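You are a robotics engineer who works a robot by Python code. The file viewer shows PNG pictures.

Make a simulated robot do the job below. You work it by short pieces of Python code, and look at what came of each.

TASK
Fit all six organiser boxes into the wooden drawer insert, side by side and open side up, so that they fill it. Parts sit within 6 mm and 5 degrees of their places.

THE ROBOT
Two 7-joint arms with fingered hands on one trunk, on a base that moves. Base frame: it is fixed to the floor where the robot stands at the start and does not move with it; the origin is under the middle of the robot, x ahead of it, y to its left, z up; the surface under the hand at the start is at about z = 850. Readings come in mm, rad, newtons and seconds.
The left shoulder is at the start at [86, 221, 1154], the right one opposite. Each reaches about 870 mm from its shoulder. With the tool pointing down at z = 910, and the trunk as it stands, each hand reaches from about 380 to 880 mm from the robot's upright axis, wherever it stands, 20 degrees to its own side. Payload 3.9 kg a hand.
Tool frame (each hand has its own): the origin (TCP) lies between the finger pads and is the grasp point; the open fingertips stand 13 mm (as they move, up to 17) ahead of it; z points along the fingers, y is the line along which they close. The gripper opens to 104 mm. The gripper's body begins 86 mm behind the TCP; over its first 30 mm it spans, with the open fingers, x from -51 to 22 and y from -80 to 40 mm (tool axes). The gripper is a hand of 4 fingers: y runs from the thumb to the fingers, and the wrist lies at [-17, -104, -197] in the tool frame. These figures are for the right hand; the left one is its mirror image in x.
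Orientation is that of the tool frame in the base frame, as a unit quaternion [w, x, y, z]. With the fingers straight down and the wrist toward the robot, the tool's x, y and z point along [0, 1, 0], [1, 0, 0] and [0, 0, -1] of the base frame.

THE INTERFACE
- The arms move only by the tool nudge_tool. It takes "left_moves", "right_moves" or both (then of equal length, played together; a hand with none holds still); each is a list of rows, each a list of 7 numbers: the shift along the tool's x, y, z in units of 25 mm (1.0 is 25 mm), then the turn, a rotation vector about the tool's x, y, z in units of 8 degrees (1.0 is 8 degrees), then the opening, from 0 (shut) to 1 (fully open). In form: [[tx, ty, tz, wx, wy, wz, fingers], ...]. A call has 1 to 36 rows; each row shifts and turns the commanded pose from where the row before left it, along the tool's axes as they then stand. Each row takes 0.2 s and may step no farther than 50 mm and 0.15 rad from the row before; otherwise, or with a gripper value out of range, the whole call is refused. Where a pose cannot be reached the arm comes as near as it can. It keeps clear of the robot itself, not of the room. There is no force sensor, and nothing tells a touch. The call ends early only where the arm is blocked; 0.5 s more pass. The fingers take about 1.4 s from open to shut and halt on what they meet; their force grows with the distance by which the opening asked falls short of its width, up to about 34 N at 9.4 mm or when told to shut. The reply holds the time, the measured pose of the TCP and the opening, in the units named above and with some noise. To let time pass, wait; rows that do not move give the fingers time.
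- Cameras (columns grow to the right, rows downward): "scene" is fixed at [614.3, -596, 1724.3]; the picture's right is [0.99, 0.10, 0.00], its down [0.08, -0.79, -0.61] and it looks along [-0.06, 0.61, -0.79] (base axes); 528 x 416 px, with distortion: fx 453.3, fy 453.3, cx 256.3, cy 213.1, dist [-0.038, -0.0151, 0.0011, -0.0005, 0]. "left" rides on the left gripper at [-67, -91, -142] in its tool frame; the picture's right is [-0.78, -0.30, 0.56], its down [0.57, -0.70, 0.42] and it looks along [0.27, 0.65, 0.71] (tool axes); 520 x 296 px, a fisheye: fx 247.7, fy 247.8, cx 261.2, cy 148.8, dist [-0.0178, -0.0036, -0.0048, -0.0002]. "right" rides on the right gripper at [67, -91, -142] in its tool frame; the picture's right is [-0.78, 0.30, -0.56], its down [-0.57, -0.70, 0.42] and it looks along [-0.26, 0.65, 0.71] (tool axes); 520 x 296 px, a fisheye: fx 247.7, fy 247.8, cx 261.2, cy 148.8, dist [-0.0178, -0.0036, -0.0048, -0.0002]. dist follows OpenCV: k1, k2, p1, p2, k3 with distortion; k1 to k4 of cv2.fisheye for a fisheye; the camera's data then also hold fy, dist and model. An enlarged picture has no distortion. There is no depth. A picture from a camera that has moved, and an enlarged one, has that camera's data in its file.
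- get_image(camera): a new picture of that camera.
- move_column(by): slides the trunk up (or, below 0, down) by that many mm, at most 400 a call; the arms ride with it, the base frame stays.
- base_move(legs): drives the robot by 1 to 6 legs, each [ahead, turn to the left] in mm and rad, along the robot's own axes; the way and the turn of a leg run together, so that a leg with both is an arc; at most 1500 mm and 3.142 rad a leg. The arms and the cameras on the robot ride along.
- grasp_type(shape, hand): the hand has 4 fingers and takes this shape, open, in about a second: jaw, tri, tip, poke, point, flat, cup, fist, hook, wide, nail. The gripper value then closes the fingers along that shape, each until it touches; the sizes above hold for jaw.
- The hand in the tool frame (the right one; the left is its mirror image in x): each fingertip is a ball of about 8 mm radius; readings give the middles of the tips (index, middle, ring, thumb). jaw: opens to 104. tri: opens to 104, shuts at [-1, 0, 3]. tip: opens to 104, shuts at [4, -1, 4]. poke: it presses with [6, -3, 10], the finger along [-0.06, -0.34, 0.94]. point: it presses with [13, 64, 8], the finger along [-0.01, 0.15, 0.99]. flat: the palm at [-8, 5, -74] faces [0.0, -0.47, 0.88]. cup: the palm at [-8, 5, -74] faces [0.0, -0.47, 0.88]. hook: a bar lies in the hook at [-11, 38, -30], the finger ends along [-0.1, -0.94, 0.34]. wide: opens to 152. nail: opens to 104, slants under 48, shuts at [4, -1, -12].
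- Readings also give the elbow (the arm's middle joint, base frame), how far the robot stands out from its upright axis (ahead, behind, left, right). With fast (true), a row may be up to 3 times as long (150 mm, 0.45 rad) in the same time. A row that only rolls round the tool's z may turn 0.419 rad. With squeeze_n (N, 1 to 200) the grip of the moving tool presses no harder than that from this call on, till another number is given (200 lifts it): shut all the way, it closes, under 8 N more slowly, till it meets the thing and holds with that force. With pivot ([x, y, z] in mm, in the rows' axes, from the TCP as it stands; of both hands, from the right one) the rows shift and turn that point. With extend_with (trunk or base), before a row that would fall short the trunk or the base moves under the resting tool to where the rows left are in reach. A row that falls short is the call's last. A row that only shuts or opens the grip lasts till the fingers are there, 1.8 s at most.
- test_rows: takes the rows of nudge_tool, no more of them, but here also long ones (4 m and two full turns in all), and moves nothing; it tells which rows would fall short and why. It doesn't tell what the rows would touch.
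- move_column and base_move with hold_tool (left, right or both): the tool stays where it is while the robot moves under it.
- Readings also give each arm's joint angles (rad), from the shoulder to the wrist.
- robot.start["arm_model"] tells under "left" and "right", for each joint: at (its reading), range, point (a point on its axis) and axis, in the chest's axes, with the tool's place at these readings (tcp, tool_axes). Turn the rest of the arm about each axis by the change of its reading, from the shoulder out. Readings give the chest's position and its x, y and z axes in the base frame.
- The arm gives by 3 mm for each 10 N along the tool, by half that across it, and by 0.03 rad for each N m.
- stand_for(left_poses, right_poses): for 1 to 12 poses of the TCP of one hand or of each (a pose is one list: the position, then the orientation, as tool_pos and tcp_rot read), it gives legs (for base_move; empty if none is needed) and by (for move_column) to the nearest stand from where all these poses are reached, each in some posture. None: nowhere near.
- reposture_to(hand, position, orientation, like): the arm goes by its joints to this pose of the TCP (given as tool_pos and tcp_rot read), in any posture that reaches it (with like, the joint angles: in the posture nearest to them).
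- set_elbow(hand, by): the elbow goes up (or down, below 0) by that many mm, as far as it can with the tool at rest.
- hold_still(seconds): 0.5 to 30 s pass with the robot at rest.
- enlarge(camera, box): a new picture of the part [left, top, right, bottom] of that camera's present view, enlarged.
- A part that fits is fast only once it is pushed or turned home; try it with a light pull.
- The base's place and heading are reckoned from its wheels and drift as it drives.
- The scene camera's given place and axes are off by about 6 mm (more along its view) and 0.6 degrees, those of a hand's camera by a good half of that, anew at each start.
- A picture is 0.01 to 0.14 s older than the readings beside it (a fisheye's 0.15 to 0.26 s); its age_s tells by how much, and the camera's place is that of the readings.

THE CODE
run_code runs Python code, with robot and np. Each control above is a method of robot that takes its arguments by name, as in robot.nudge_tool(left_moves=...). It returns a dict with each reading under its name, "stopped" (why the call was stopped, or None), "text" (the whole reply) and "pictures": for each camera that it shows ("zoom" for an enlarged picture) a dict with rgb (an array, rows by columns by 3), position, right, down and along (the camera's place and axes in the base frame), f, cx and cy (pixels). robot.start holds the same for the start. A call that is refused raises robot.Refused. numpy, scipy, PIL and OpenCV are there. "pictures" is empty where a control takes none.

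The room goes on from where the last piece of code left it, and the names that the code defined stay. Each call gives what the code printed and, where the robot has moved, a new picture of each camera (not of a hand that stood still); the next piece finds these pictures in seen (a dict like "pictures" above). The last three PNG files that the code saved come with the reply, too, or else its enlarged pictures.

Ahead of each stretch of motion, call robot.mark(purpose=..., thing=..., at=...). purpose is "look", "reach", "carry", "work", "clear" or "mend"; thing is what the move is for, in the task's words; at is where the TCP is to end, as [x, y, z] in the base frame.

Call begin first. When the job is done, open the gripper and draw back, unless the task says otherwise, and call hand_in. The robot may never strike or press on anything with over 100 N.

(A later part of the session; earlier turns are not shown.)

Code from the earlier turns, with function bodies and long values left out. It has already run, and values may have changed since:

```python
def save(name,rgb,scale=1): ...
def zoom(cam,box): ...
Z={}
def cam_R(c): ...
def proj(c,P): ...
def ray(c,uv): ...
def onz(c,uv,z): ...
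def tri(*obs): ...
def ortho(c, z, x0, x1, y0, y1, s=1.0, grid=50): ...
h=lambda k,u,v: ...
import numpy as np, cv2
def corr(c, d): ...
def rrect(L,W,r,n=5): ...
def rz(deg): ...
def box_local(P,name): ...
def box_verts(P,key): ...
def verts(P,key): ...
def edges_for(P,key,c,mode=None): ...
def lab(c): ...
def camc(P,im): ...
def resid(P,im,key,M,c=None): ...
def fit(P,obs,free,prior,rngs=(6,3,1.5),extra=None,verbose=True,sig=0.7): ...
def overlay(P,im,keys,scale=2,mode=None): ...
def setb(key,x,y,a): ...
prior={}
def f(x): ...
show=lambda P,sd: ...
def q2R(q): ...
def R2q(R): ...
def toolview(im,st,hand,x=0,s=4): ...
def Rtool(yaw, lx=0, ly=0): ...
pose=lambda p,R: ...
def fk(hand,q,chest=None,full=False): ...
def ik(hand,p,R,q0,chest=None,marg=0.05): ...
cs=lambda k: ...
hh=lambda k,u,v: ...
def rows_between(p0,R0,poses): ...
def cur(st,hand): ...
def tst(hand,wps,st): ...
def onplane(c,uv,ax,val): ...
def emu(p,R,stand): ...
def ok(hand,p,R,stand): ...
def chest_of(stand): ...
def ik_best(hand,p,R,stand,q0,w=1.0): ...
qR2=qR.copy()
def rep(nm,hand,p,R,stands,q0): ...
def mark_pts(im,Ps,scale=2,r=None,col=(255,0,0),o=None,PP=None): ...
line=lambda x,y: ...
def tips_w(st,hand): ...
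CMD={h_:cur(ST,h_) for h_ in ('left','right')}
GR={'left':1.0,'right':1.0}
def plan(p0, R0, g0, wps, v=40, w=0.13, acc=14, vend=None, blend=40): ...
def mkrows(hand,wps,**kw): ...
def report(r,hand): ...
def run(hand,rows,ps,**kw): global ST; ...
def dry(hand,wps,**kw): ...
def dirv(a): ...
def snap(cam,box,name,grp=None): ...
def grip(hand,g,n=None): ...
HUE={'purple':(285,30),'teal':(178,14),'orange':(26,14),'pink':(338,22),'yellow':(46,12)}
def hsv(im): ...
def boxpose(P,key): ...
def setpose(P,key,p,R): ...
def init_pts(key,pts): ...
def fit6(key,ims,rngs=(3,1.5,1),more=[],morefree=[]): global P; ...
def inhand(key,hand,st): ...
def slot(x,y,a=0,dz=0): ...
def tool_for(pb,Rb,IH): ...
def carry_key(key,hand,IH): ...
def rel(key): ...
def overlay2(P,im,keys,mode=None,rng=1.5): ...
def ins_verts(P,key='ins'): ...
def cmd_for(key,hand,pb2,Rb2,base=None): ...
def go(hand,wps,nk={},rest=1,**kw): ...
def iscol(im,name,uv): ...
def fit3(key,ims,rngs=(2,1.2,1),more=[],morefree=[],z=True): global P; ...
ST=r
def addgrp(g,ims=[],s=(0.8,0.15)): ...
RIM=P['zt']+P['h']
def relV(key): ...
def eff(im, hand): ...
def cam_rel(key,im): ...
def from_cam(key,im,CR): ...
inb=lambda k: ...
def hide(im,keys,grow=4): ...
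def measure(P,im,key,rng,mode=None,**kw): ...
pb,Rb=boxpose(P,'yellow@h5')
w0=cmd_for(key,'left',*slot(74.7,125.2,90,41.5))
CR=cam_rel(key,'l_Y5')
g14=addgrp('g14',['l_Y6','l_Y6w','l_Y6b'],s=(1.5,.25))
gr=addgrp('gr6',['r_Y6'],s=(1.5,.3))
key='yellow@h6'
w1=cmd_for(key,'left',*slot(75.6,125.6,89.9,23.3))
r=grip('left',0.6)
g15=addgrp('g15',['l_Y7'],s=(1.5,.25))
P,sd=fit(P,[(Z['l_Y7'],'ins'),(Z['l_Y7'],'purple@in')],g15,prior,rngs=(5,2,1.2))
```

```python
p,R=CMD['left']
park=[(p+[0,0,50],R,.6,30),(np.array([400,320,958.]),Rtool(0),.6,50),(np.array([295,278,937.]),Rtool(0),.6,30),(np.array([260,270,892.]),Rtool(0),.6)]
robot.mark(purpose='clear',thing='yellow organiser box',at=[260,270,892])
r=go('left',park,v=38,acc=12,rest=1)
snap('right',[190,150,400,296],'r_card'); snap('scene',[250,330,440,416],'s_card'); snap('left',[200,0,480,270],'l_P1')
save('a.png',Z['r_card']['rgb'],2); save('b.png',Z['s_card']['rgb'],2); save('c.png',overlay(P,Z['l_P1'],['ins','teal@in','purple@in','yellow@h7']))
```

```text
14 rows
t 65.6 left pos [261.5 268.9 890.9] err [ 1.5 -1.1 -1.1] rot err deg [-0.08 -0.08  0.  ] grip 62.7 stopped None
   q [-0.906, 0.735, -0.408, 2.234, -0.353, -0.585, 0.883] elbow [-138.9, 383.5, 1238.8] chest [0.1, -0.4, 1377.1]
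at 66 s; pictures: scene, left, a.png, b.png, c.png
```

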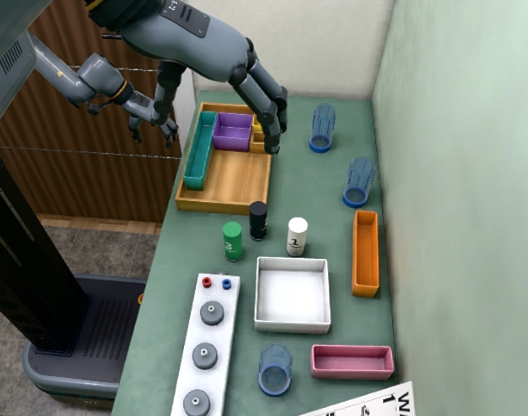

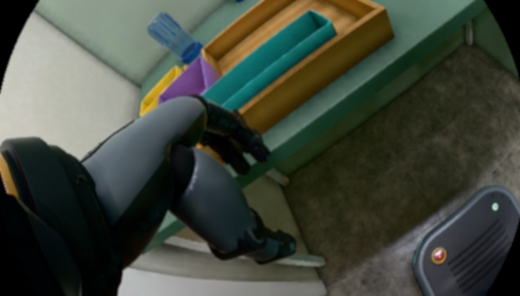

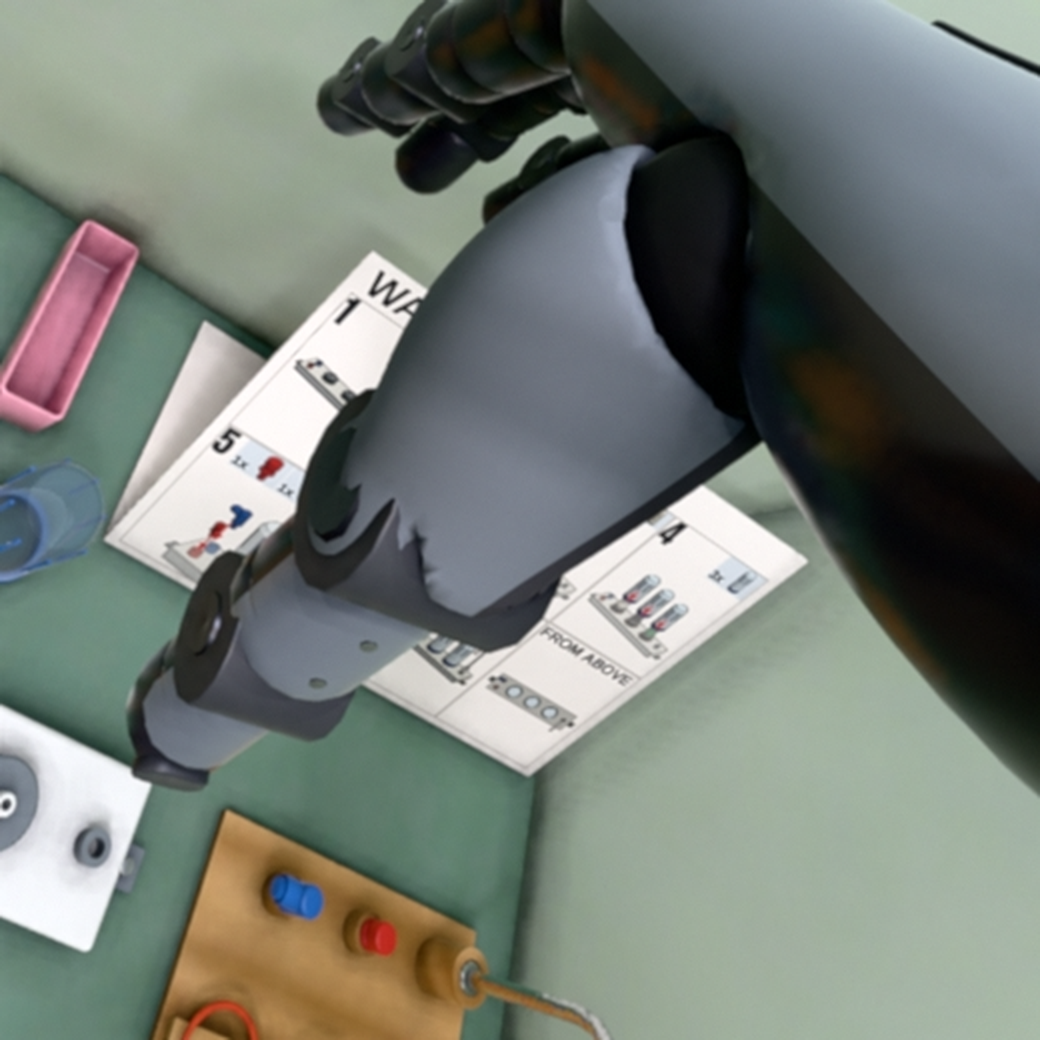

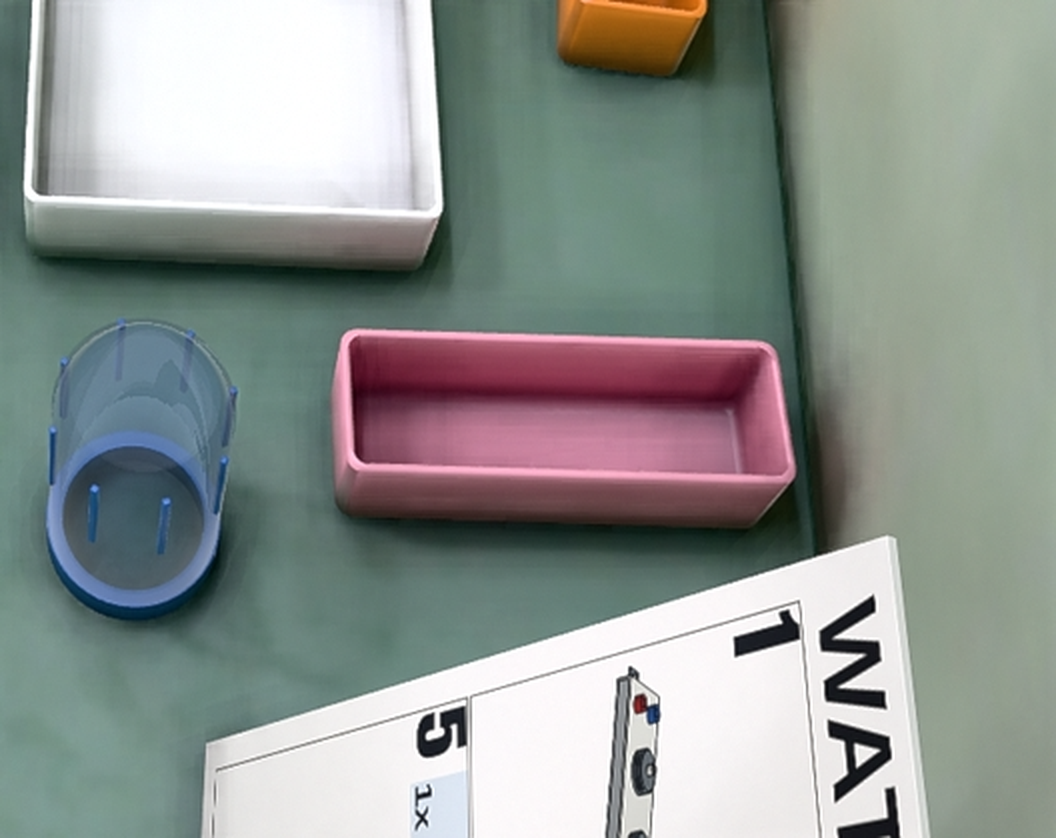

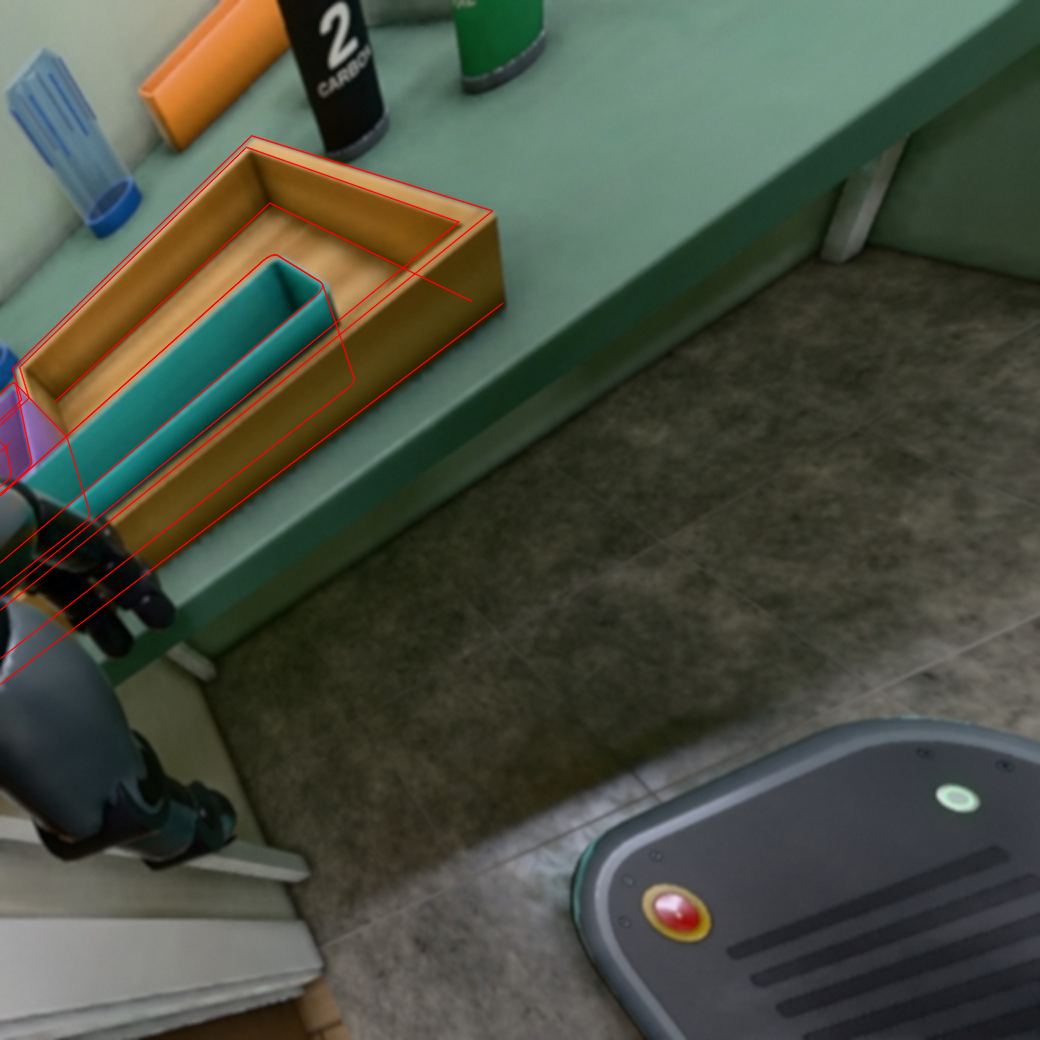

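```python
print('card top',tri(hh('r_card',374,252),hh('s_card',892,537)),'bottom',tri(hh('r_card',105,540),hh('s_card',207,744)))
print('tumbler3',onz(cs('s_card'),np.array([[133,520]])/2,862),onz(cs('s_card'),np.array([[146,400]])/2,971))
RW=Rtool(P['white.a'],-8)
pgW=np.array([P['white.x'],P['white.y'],RIM-25])-73.0*dirv(P['white.a'])
ch=(np.array(ST['chest position']),np.eye(3)); qR=np.array(ST['right_joint angles'])
hovW=pgW+[-8,0,130]
standA=(0,0,0,229)
qt,e,m,el=ik_best('right',hovW,RW,standA,qR2); print(qt,e,m,el)
for t in np.linspace(0,1,11):
    q=qR+(qt-qR)*t; p,R,pts=fk('right',q,ch,True); print(round(t,1),p.round(0),R[:,2],pts[5].round(0),pts[3].round(0))
rep('Wpick','right',pgW,RW,[standA],qt); rep('Wput','right',[493,134,880],Rtool(90,-12),[standA],qt); rep('Wmid','right',[520,0,1030],Rtool(45,-12),[standA],qt)
```

```text
card top (array([ 802.74, -386.83, 1116.88]), [np.float64(0.5371807801470854), np.float64(0.5371807801470122)]) bottom (array([ 652.72, -386.28,  858.94]), [np.float64(0.3396592321750466), np.float64(0.33965923217504584)])
tumbler3 [[ 624.35 -317.83  862.  ]] [[ 624.85 -316.03  971.  ]]
[ 0.52  0.96 -1.07  1.97  0.13 -1.03  1.31] 0.009458107796953975 0.5401139795853744 [ 213.08 -433.29 1230.44]
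0.0 [ 540. -236. 1414.] [-0. -0. -1.] [ 435. -253. 1611.] [ 227. -469. 1447.]
0.1 [ 548. -149. 1394.] [-0.04  0.46 -0.89] [ 451. -242. 1572.] [ 236. -467. 1429.]
0.2 [ 550.  -78. 1398.] [-0.08  0.83 -0.55] [ 463. -233. 1532.] [ 243. -465. 1409.]
0.3 [ 560.  -36. 1415.] [ 0.01  1.   -0.09] [ 472. -226. 1492.] [ 248. -463. 1387.]
0.4 [ 586.  -25. 1427.] [0.26 0.91 0.32] [ 479. -219. 1452.] [ 250. -460. 1365.]
0.5 [ 622.  -39. 1415.] [0.61 0.63 0.49] [ 483. -213. 1410.] [ 250. -457. 1342.]
0.6 [ 658.  -67. 1368.] [0.9  0.27 0.33] [ 483. -206. 1366.] [ 248. -453. 1319.]
0.7 [ 676.  -97. 1291.] [ 1.   -0.01 -0.07] [ 480. -199. 1322.] [ 243. -449. 1296.]
0.8 [ 668. -122. 1195.] [ 0.84 -0.15 -0.53] [ 472. -192. 1276.] [ 235. -445. 1274.]
0.9 [ 630. -138. 1095.] [ 0.5  -0.12 -0.86] [ 457. -182. 1229.] [ 225. -440. 1252.]
1.0 [ 567. -148. 1004.] [ 0.14  0.01 -0.99] [ 437. -171. 1184.] [ 213. -434. 1230.]
Wpick     (0, 0, 0, 229) err 0.0 marg 0.97 [ 0.31  0.64 -0.96  1.54 -0.13 -0.78  1.23] [ 178. -370. 1149.]
Wput      (0, 0, 0, 229) err 0.0 marg 0.71 [ 0.79  0.31 -1.22  1.27  1.52 -0.63 -0.88] [ 298. -255. 1189.]
Wmid      (0, 0, 0, 229) err 0.0 marg 0.48 [ 0.57  0.83 -1.08  2.03  0.41 -0.75  0.63] [ 235. -403. 1213.]
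at 66 s; pictures: none, as the robot has not moved
```

```python
robot.mark(purpose='reach',thing='white organiser box',at=[float(v) for v in pgW])
r=robot.grasp_type(shape='tri',hand='right'); ST=r
hovW=pgW+[-6,0,105]
qt,e,m,el=ik_best('right',hovW,RW,standA,qt)
r=robot.reposture_to(hand='right',position=[float(v) for v in hovW],orientation=R2q(RW),like=[float(v) for v in qt]); ST=r
CMD['right']=(hovW,RW); GR['right']=1.0; report(r,'right'); print(r['right_fingertips'])
snap('right',[150,40,400,290],'r_W1'); snap('right',[0,0,290,296],'r_W1w'); snap('scene',[215,215,345,340],'s_W1')
save('a.png',overlay(P,Z['r_W1'],['white'])); save('b.png',overlay(P,Z['r_W1w'],['white','ins','orange','pink'])); save('c.png',mark_pts(Z['s_W1'],tips_w(ST,'right'),r=8,o=overlay(P,Z['s_W1'],['white'])))
```

```text
t 70.9 right pos [ 569.5 -147.7  978.8] err [ 0.32 -0.01 -0.18] rot err deg [-0.12 -0.2   0.2 ] grip 103.7 stopped None
   q [0.353, 0.806, -0.909, 1.89, 0.052, -1.018, 1.15] elbow [185.3, -408.1, 1185.2] chest [0.1, -0.3, 1377.1]
[[12.7, 58.8, 2.8], [-10.9, 59.7, 4.0], [-30.1, -7.1, -53.5], [-1.3, -59.9, 0.8]]
at 71 s; pictures: scene, right, a.png, b.png, c.png
```

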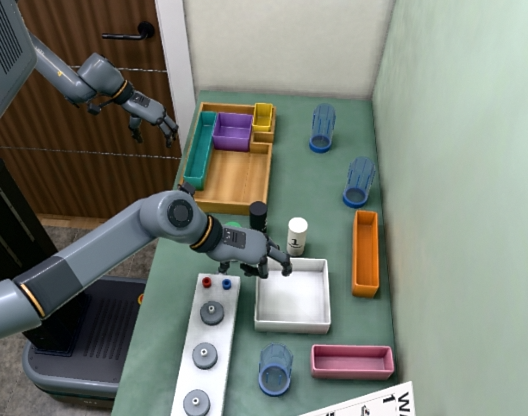

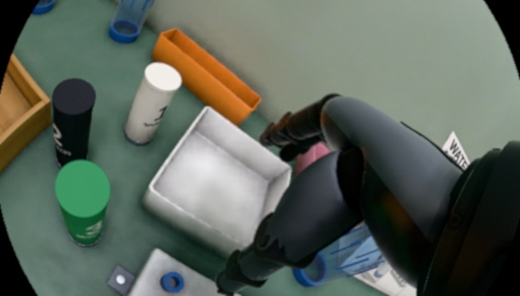

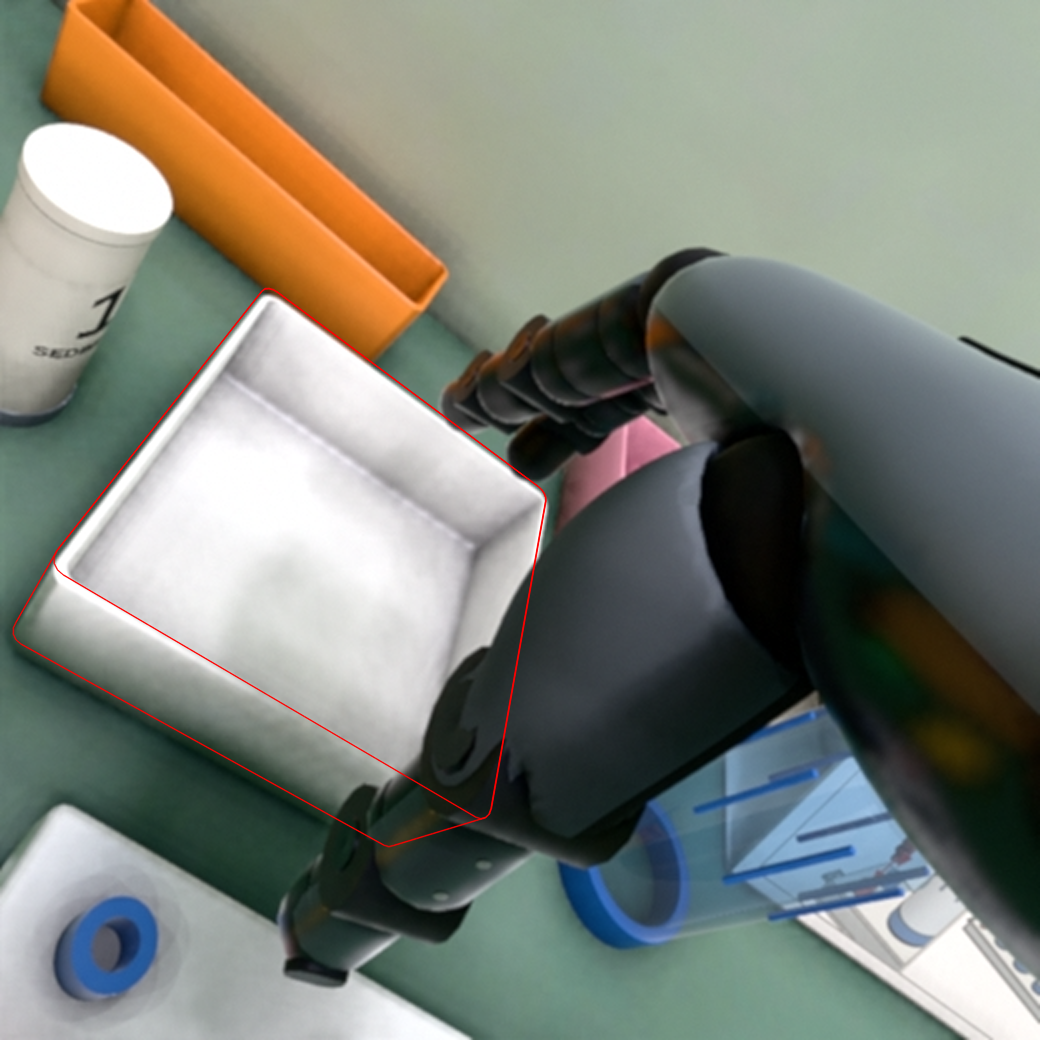

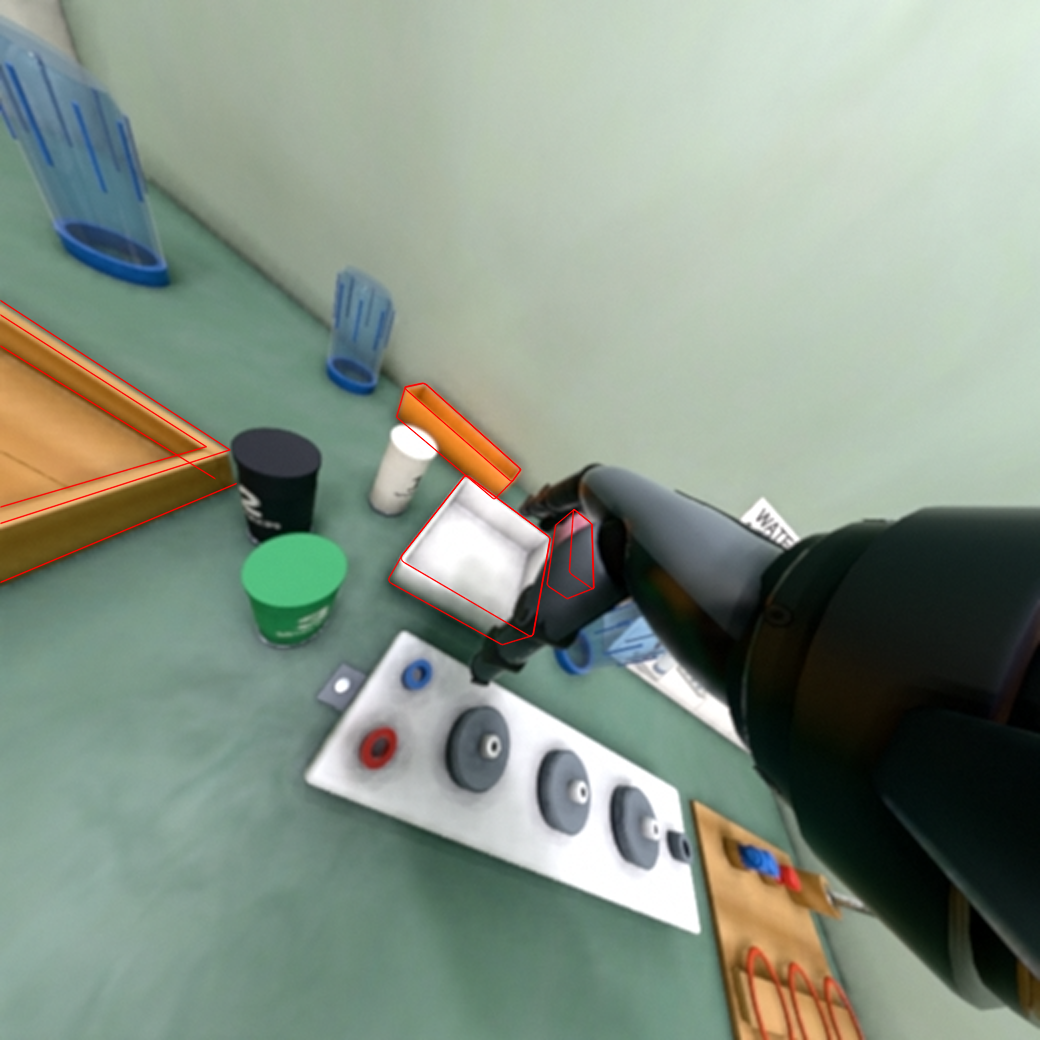

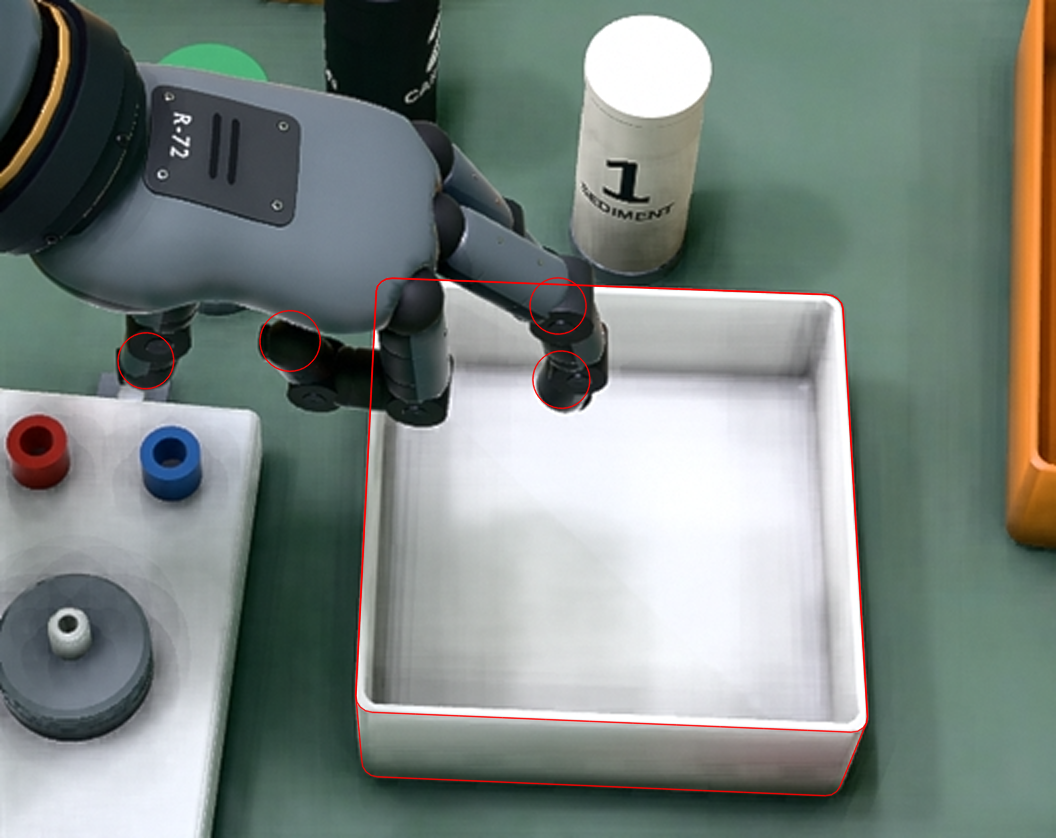

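```python
c=cs('s_W1'); p,R=cur(ST,'right')
for uv in [(313,395),(417,410),(290,342)]:
    d=R.T@ray(c,np.array(uv)/2)[0]; o=R.T@(c['position']-p); print(o+d*(-36-o[0])/d[0])
snap('scene',[180,95,285,195],'s_I2'); snap('scene',[205,95,285,160],'s_I2b'); snap('left',[130,0,400,150],'l_P2')
setpose(P,'yellow@in',*slot(75.6,125.2,90,1.3))
P['seat']=1.3
def fitin(keys,obsl,morefree=[],rngs=(2,1.2,1)):
    global P
    for k in keys:
        P[k+'.rx']=P[k+'.ry']=0; prior[k+'.z']=(P['zt']+P['ft']+1.3,0.4)
    P,sd=fit(P,obsl,sum([inb(k) for k in keys],[])+morefree,prior,rngs=rngs)
    for k in keys: print(k,rel(k)[:4],[round(sd[k+'.'+s],2) for s in 'xyza'])
keys=['purple@in','teal@in','yellow@in']
for k in ('s_I2','s_I2b'): Z[k]['loose']=False
fitin(keys,[(Z[i],k,'siltop') for i in ('s_I2','s_I2b') for k in keys]+[(Z['s_I2'],'purple@in'),(Z['s_I2'],'teal@in')])
save('a.png',overlay2(P,Z['s_I2'],keys+['ins'])); save('b.png',overlay2(P,Z['s_I2b'],keys,'siltop'))
gw=addgrp('gw1',['r_W1','r_W1w'],s=(1.5,.25))
P,sd=fit(P,[(Z['r_W1'],'white'),(Z['r_W1'],'orange'),(Z['r_W1w'],'ins')],gw,prior,rngs=(4,2,1.2)); show(P,sd)
pe,Re=eff(Z['r_W1'],'right'); print(pe-CMD['right'][0])
```

```text
[-36.    -3.38 -34.58]
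[-36.    23.56 -24.63]
[-36.    -5.12 -62.05]
s_I2 purple@in 37 med|r| 0.16 mm
s_I2 teal@in 54 med|r| 0.02 mm
s_I2 yellow@in 23 med|r| 0.09 mm
s_I2b purple@in 58 med|r| 0.05 mm
s_I2b teal@in 11 med|r| 0.11 mm
s_I2b yellow@in 36 med|r| 0.03 mm
s_I2 purple@in 63 med|r| 0.16 mm
s_I2 teal@in 60 med|r| 0.02 mm
purple@in [-0.72 74.38  1.32 -1.22] [np.float64(0.18), np.float64(0.49), np.float64(0.4), np.float64(0.25)]
teal@in [-75.75   0.54   1.29  90.12] [np.float64(0.18), np.float64(0.57), np.float64(0.4), np.float64(0.11)]
yellow@in [ 74.25 126.61   1.3   90.26] [np.float64(0.17), np.float64(0.6), np.float64(0.4), np.float64(0.37)]
r_W1 white 72 med|r| 0.14 mm
r_W1 orange 60 med|r| 0.11 mm
r_W1w ins 216 med|r| 0.33 mm
gw1.0 0.42(0.66), gw1.1 -2.00(0.65), gw1.2 0.97(0.45), gw1.3 0.03(0.10), gw1.4 -0.16(0.12), gw1.5 0.07(0.09)
[ 1.9   1.65 -0.59]
at 71 s; pictures: a.png, b.png
```

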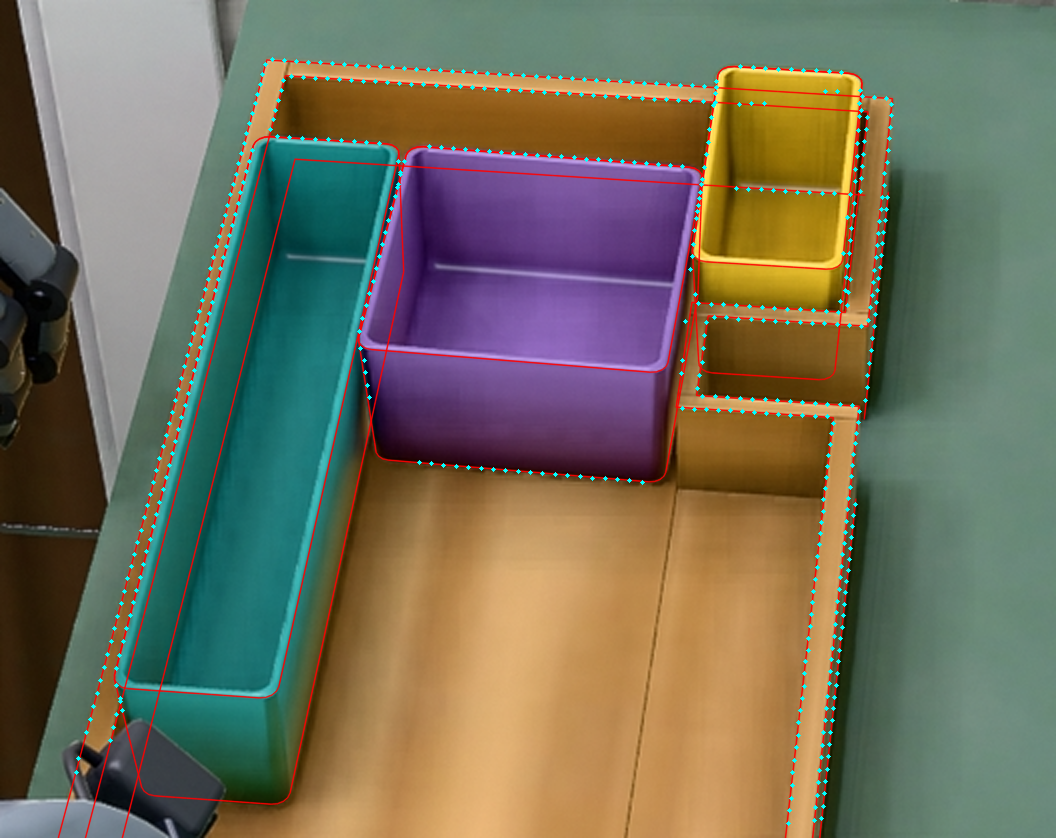

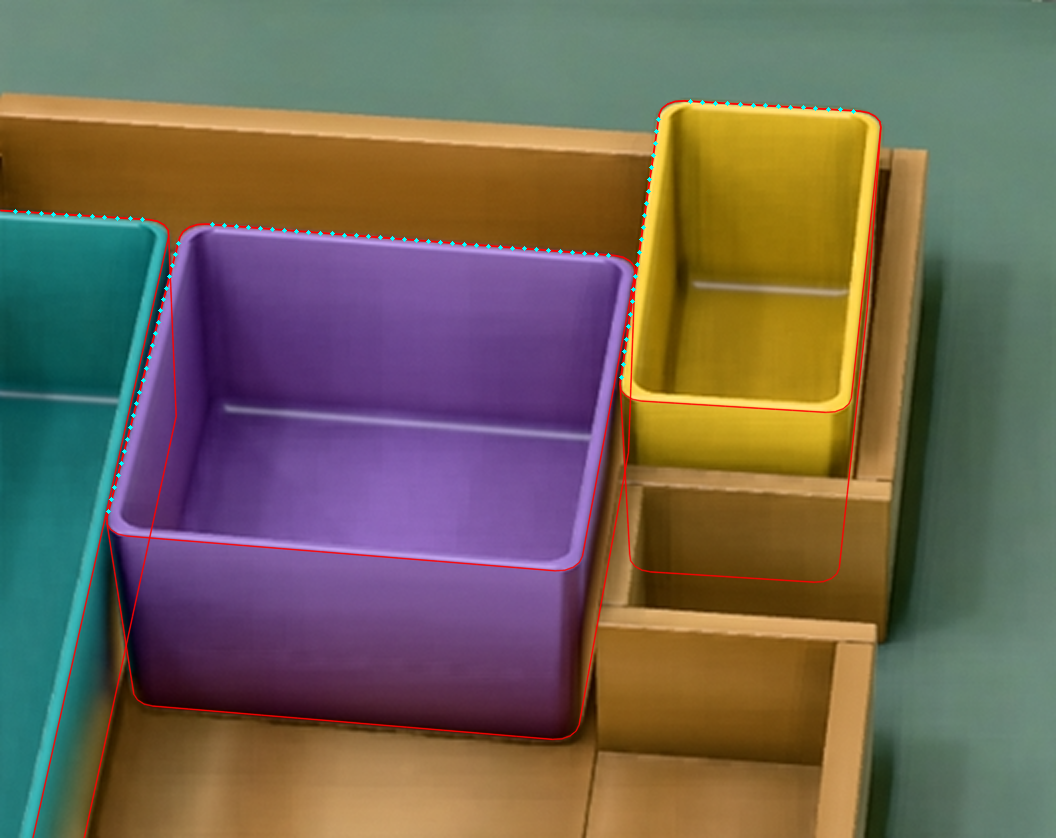

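```python
pgW=np.array([P['white.x'],P['white.y'],RIM-19])-73.0*dirv(P['white.a'])
pg=pgW-np.array([1.0,1.5,-0.5])
robot.mark(purpose='reach',thing='white organiser box',at=[float(v) for v in pgW])
GR['right']=0.32
r=go('right',[(pg+[0,0,45],RW,.32,15),(pg,RW,.32)],v=16,acc=9,vend=6,rest=0)
r=grip('right',0,30)
snap('right',[120,20,380,280],'r_W2'); snap('scene',[235,235,345,340],'s_W2')
robot.mark(purpose='carry',thing='white organiser box',at=[493,134,885])
r=go('right',[(pg+[0,0,28],RW,0)],v=10,acc=5,rest=2); print(r['right_fingertips'])
snap('right',[120,20,380,280],'r_W3'); snap('scene',[235,235,345,340],'s_W3')
p_,R_=boxpose(P,'white'); setpose(P,'white@h1',p_+[0,0,24],R_)
save('a.png',overlay(P,Z['r_W2'],['white'])); save('b.png',overlay(P,Z['r_W3'],['white@h1'])); save('c.png',overlay(P,Z['s_W3'],['white@h1']))
```

```text
8 rows
t 72.9 right pos [ 573.9 -148.4  880. ] err [-0.28  0.79 -0.48] rot err deg [ 0.04 -0.19  0.21] grip 33.6 stopped None
   q [0.316, 0.66, -0.97, 1.562, -0.126, -0.791, 1.234] elbow [178.7, -377.6, 1152.9] chest [0.3, 0.2, 1376.3]
t 74.8 right pos [ 573.8 -148.9  879.8] err [-0.38  0.29 -0.68] rot err deg [ 0.04 -0.03  0.21] grip 0.4 stopped None
   q [0.316, 0.66, -0.97, 1.562, -0.124, -0.789, 1.234] elbow [178.7, -377.6, 1152.9] chest [0.3, 0.1, 1376.2]
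[[7.2, 8.0, 2.5], [-11.4, 7.9, 3.3], [-29.5, -7.3, -56.2], [-0.5, -6.6, 2.3]]
7 rows
t 76.5 right pos [ 575.4 -148.9  907.9] err [ 1.22  0.29 -0.58] rot err deg [-0.04 -0.11  0.2 ] grip 0.0 stopped None
   q [0.323, 0.702, -0.949, 1.662, -0.066, -0.859, 1.196] elbow [179.9, -383.0, 1161.3] chest [0.4, 0.1, 1376.3]
[[6.6, 8.1, 3.4], [-11.4, 7.9, 3.3], [-30.3, -4.8, -64.1], [-1.3, -4.9, 1.4]]
at 76 s; pictures: scene, right, a.png, b.png, c.png
```

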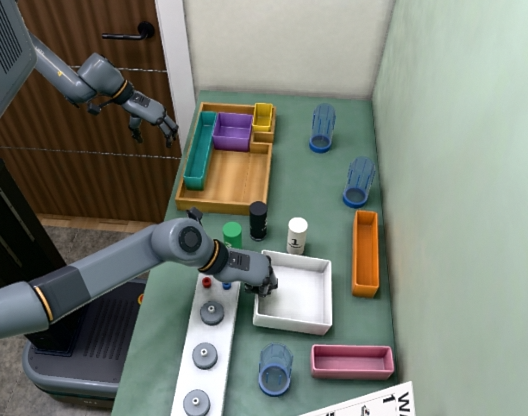

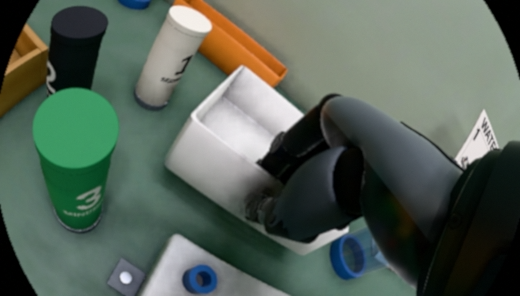

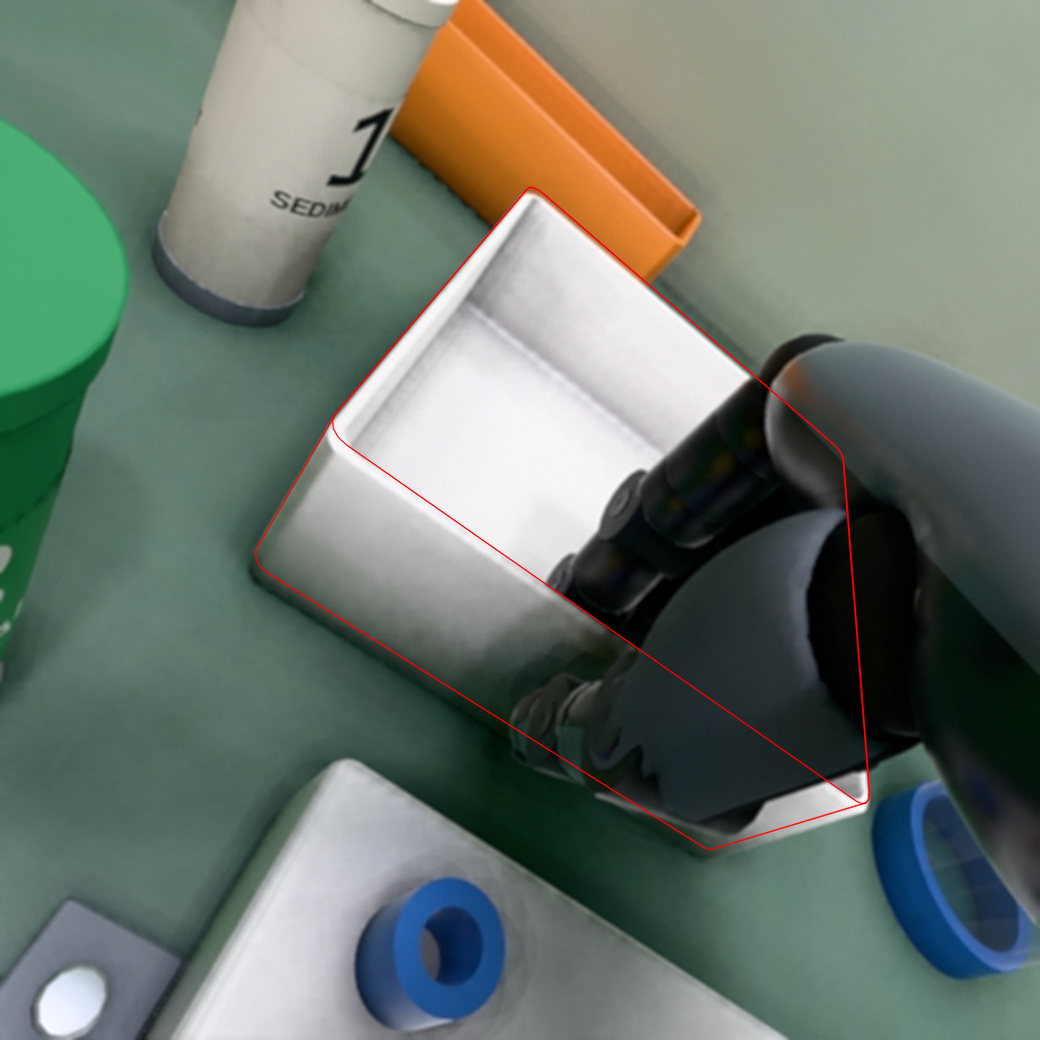

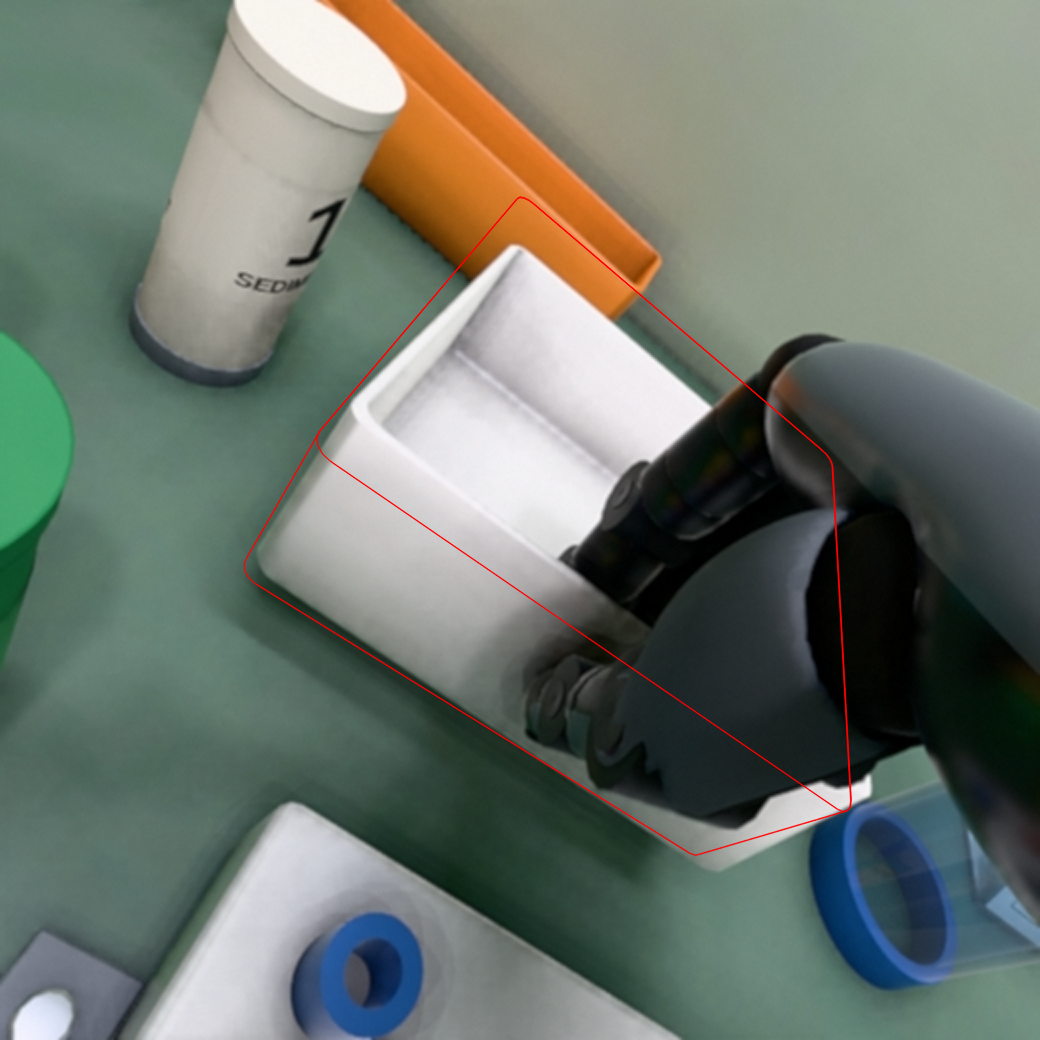

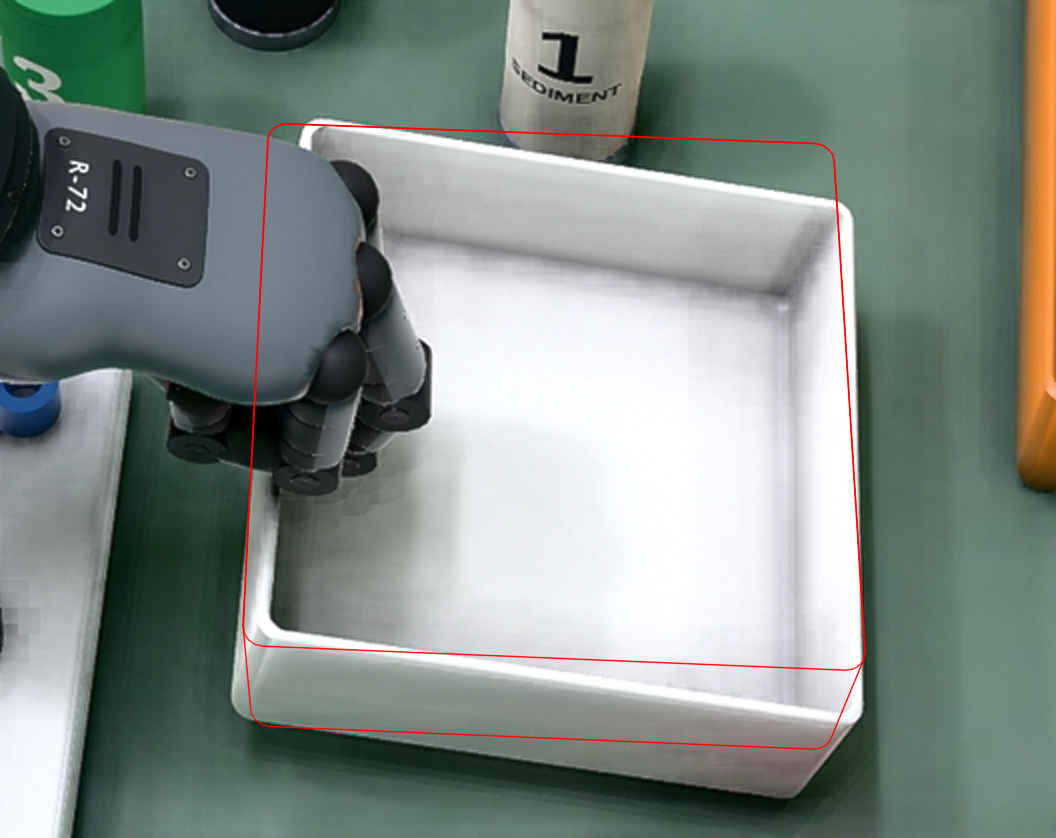

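```python
init_pts('white@h1',[('s_W3',7,(154,61)),('s_W3',2,(424,103)),('s_W3',17,(429,359)),('s_W3',12,(128,319)),('s_W3',32,(117,355)),('s_W3',37,(397,398)),('r_W3',2,(257,122)),('r_W3',7,(176,202)),('r_W3',27,(129,281)),('r_W3',32,(357,435))])
gw=addgrp('gw3',['r_W3'],s=(1.5,.25))
fit6('white@h1',['r_W3','s_W3'],rngs=(2.5,1.5,1.2),more=[(Z['r_W3'],'orange')],morefree=gw)
print(verts(P,'white@h1')[[22,27,32,37]])
pb,Rb=boxpose(P,'white@h1'); print('tips in box',(tips_w(ST,'right')-pb)@Rb)
snap('scene',[235,255,295,310],'s_W3b'); snap('right',[220,120,320,230],'r_W3b','gw3')
save('a.png',overlay2(P,Z['r_W3'],['white@h1'])); save('b.png',overlay(P,Z['s_W3b'],['white@h1'])); save('c.png',overlay2(P,Z['s_W3'],['white@h1']))
```

```text
init [ 645.24 -148.2   866.62    0.4    -0.21    8.95] 2.320128338982215
r_W3 white@h1 76 med|r| 0.10 mm
s_W3 white@h1 114 med|r| 0.12 mm
r_W3 orange 49 med|r| 0.12 mm
white@h1.x 645.63(0.31), white@h1.y -148.12(0.48), white@h1.z 866.71(0.76), white@h1.a 0.30(0.19), white@h1.rx -0.33(0.41), white@h1.ry 8.60(0.36), gw3.0 0.34(0.99), gw3.1 -1.13(0.71), gw3.2 1.17(0.75), gw3.3 -0.09(0.15), gw3.4 -0.09(0.18), gw3.5 -0.06(0.19)
[[ 715.98  -76.39  856.74]
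 [ 574.8   -77.05  878.08]
 [ 575.6  -219.84  878.89]
 [ 716.78 -219.17  857.55]]
tips in box [[-67.17   6.37  29.29]
 [-66.57 -11.63  29.36]
 [-97.23 -31.83  90.3 ]
 [-79.82  -2.12  27.48]]
at 76 s; pictures: a.png, b.png, c.png
```

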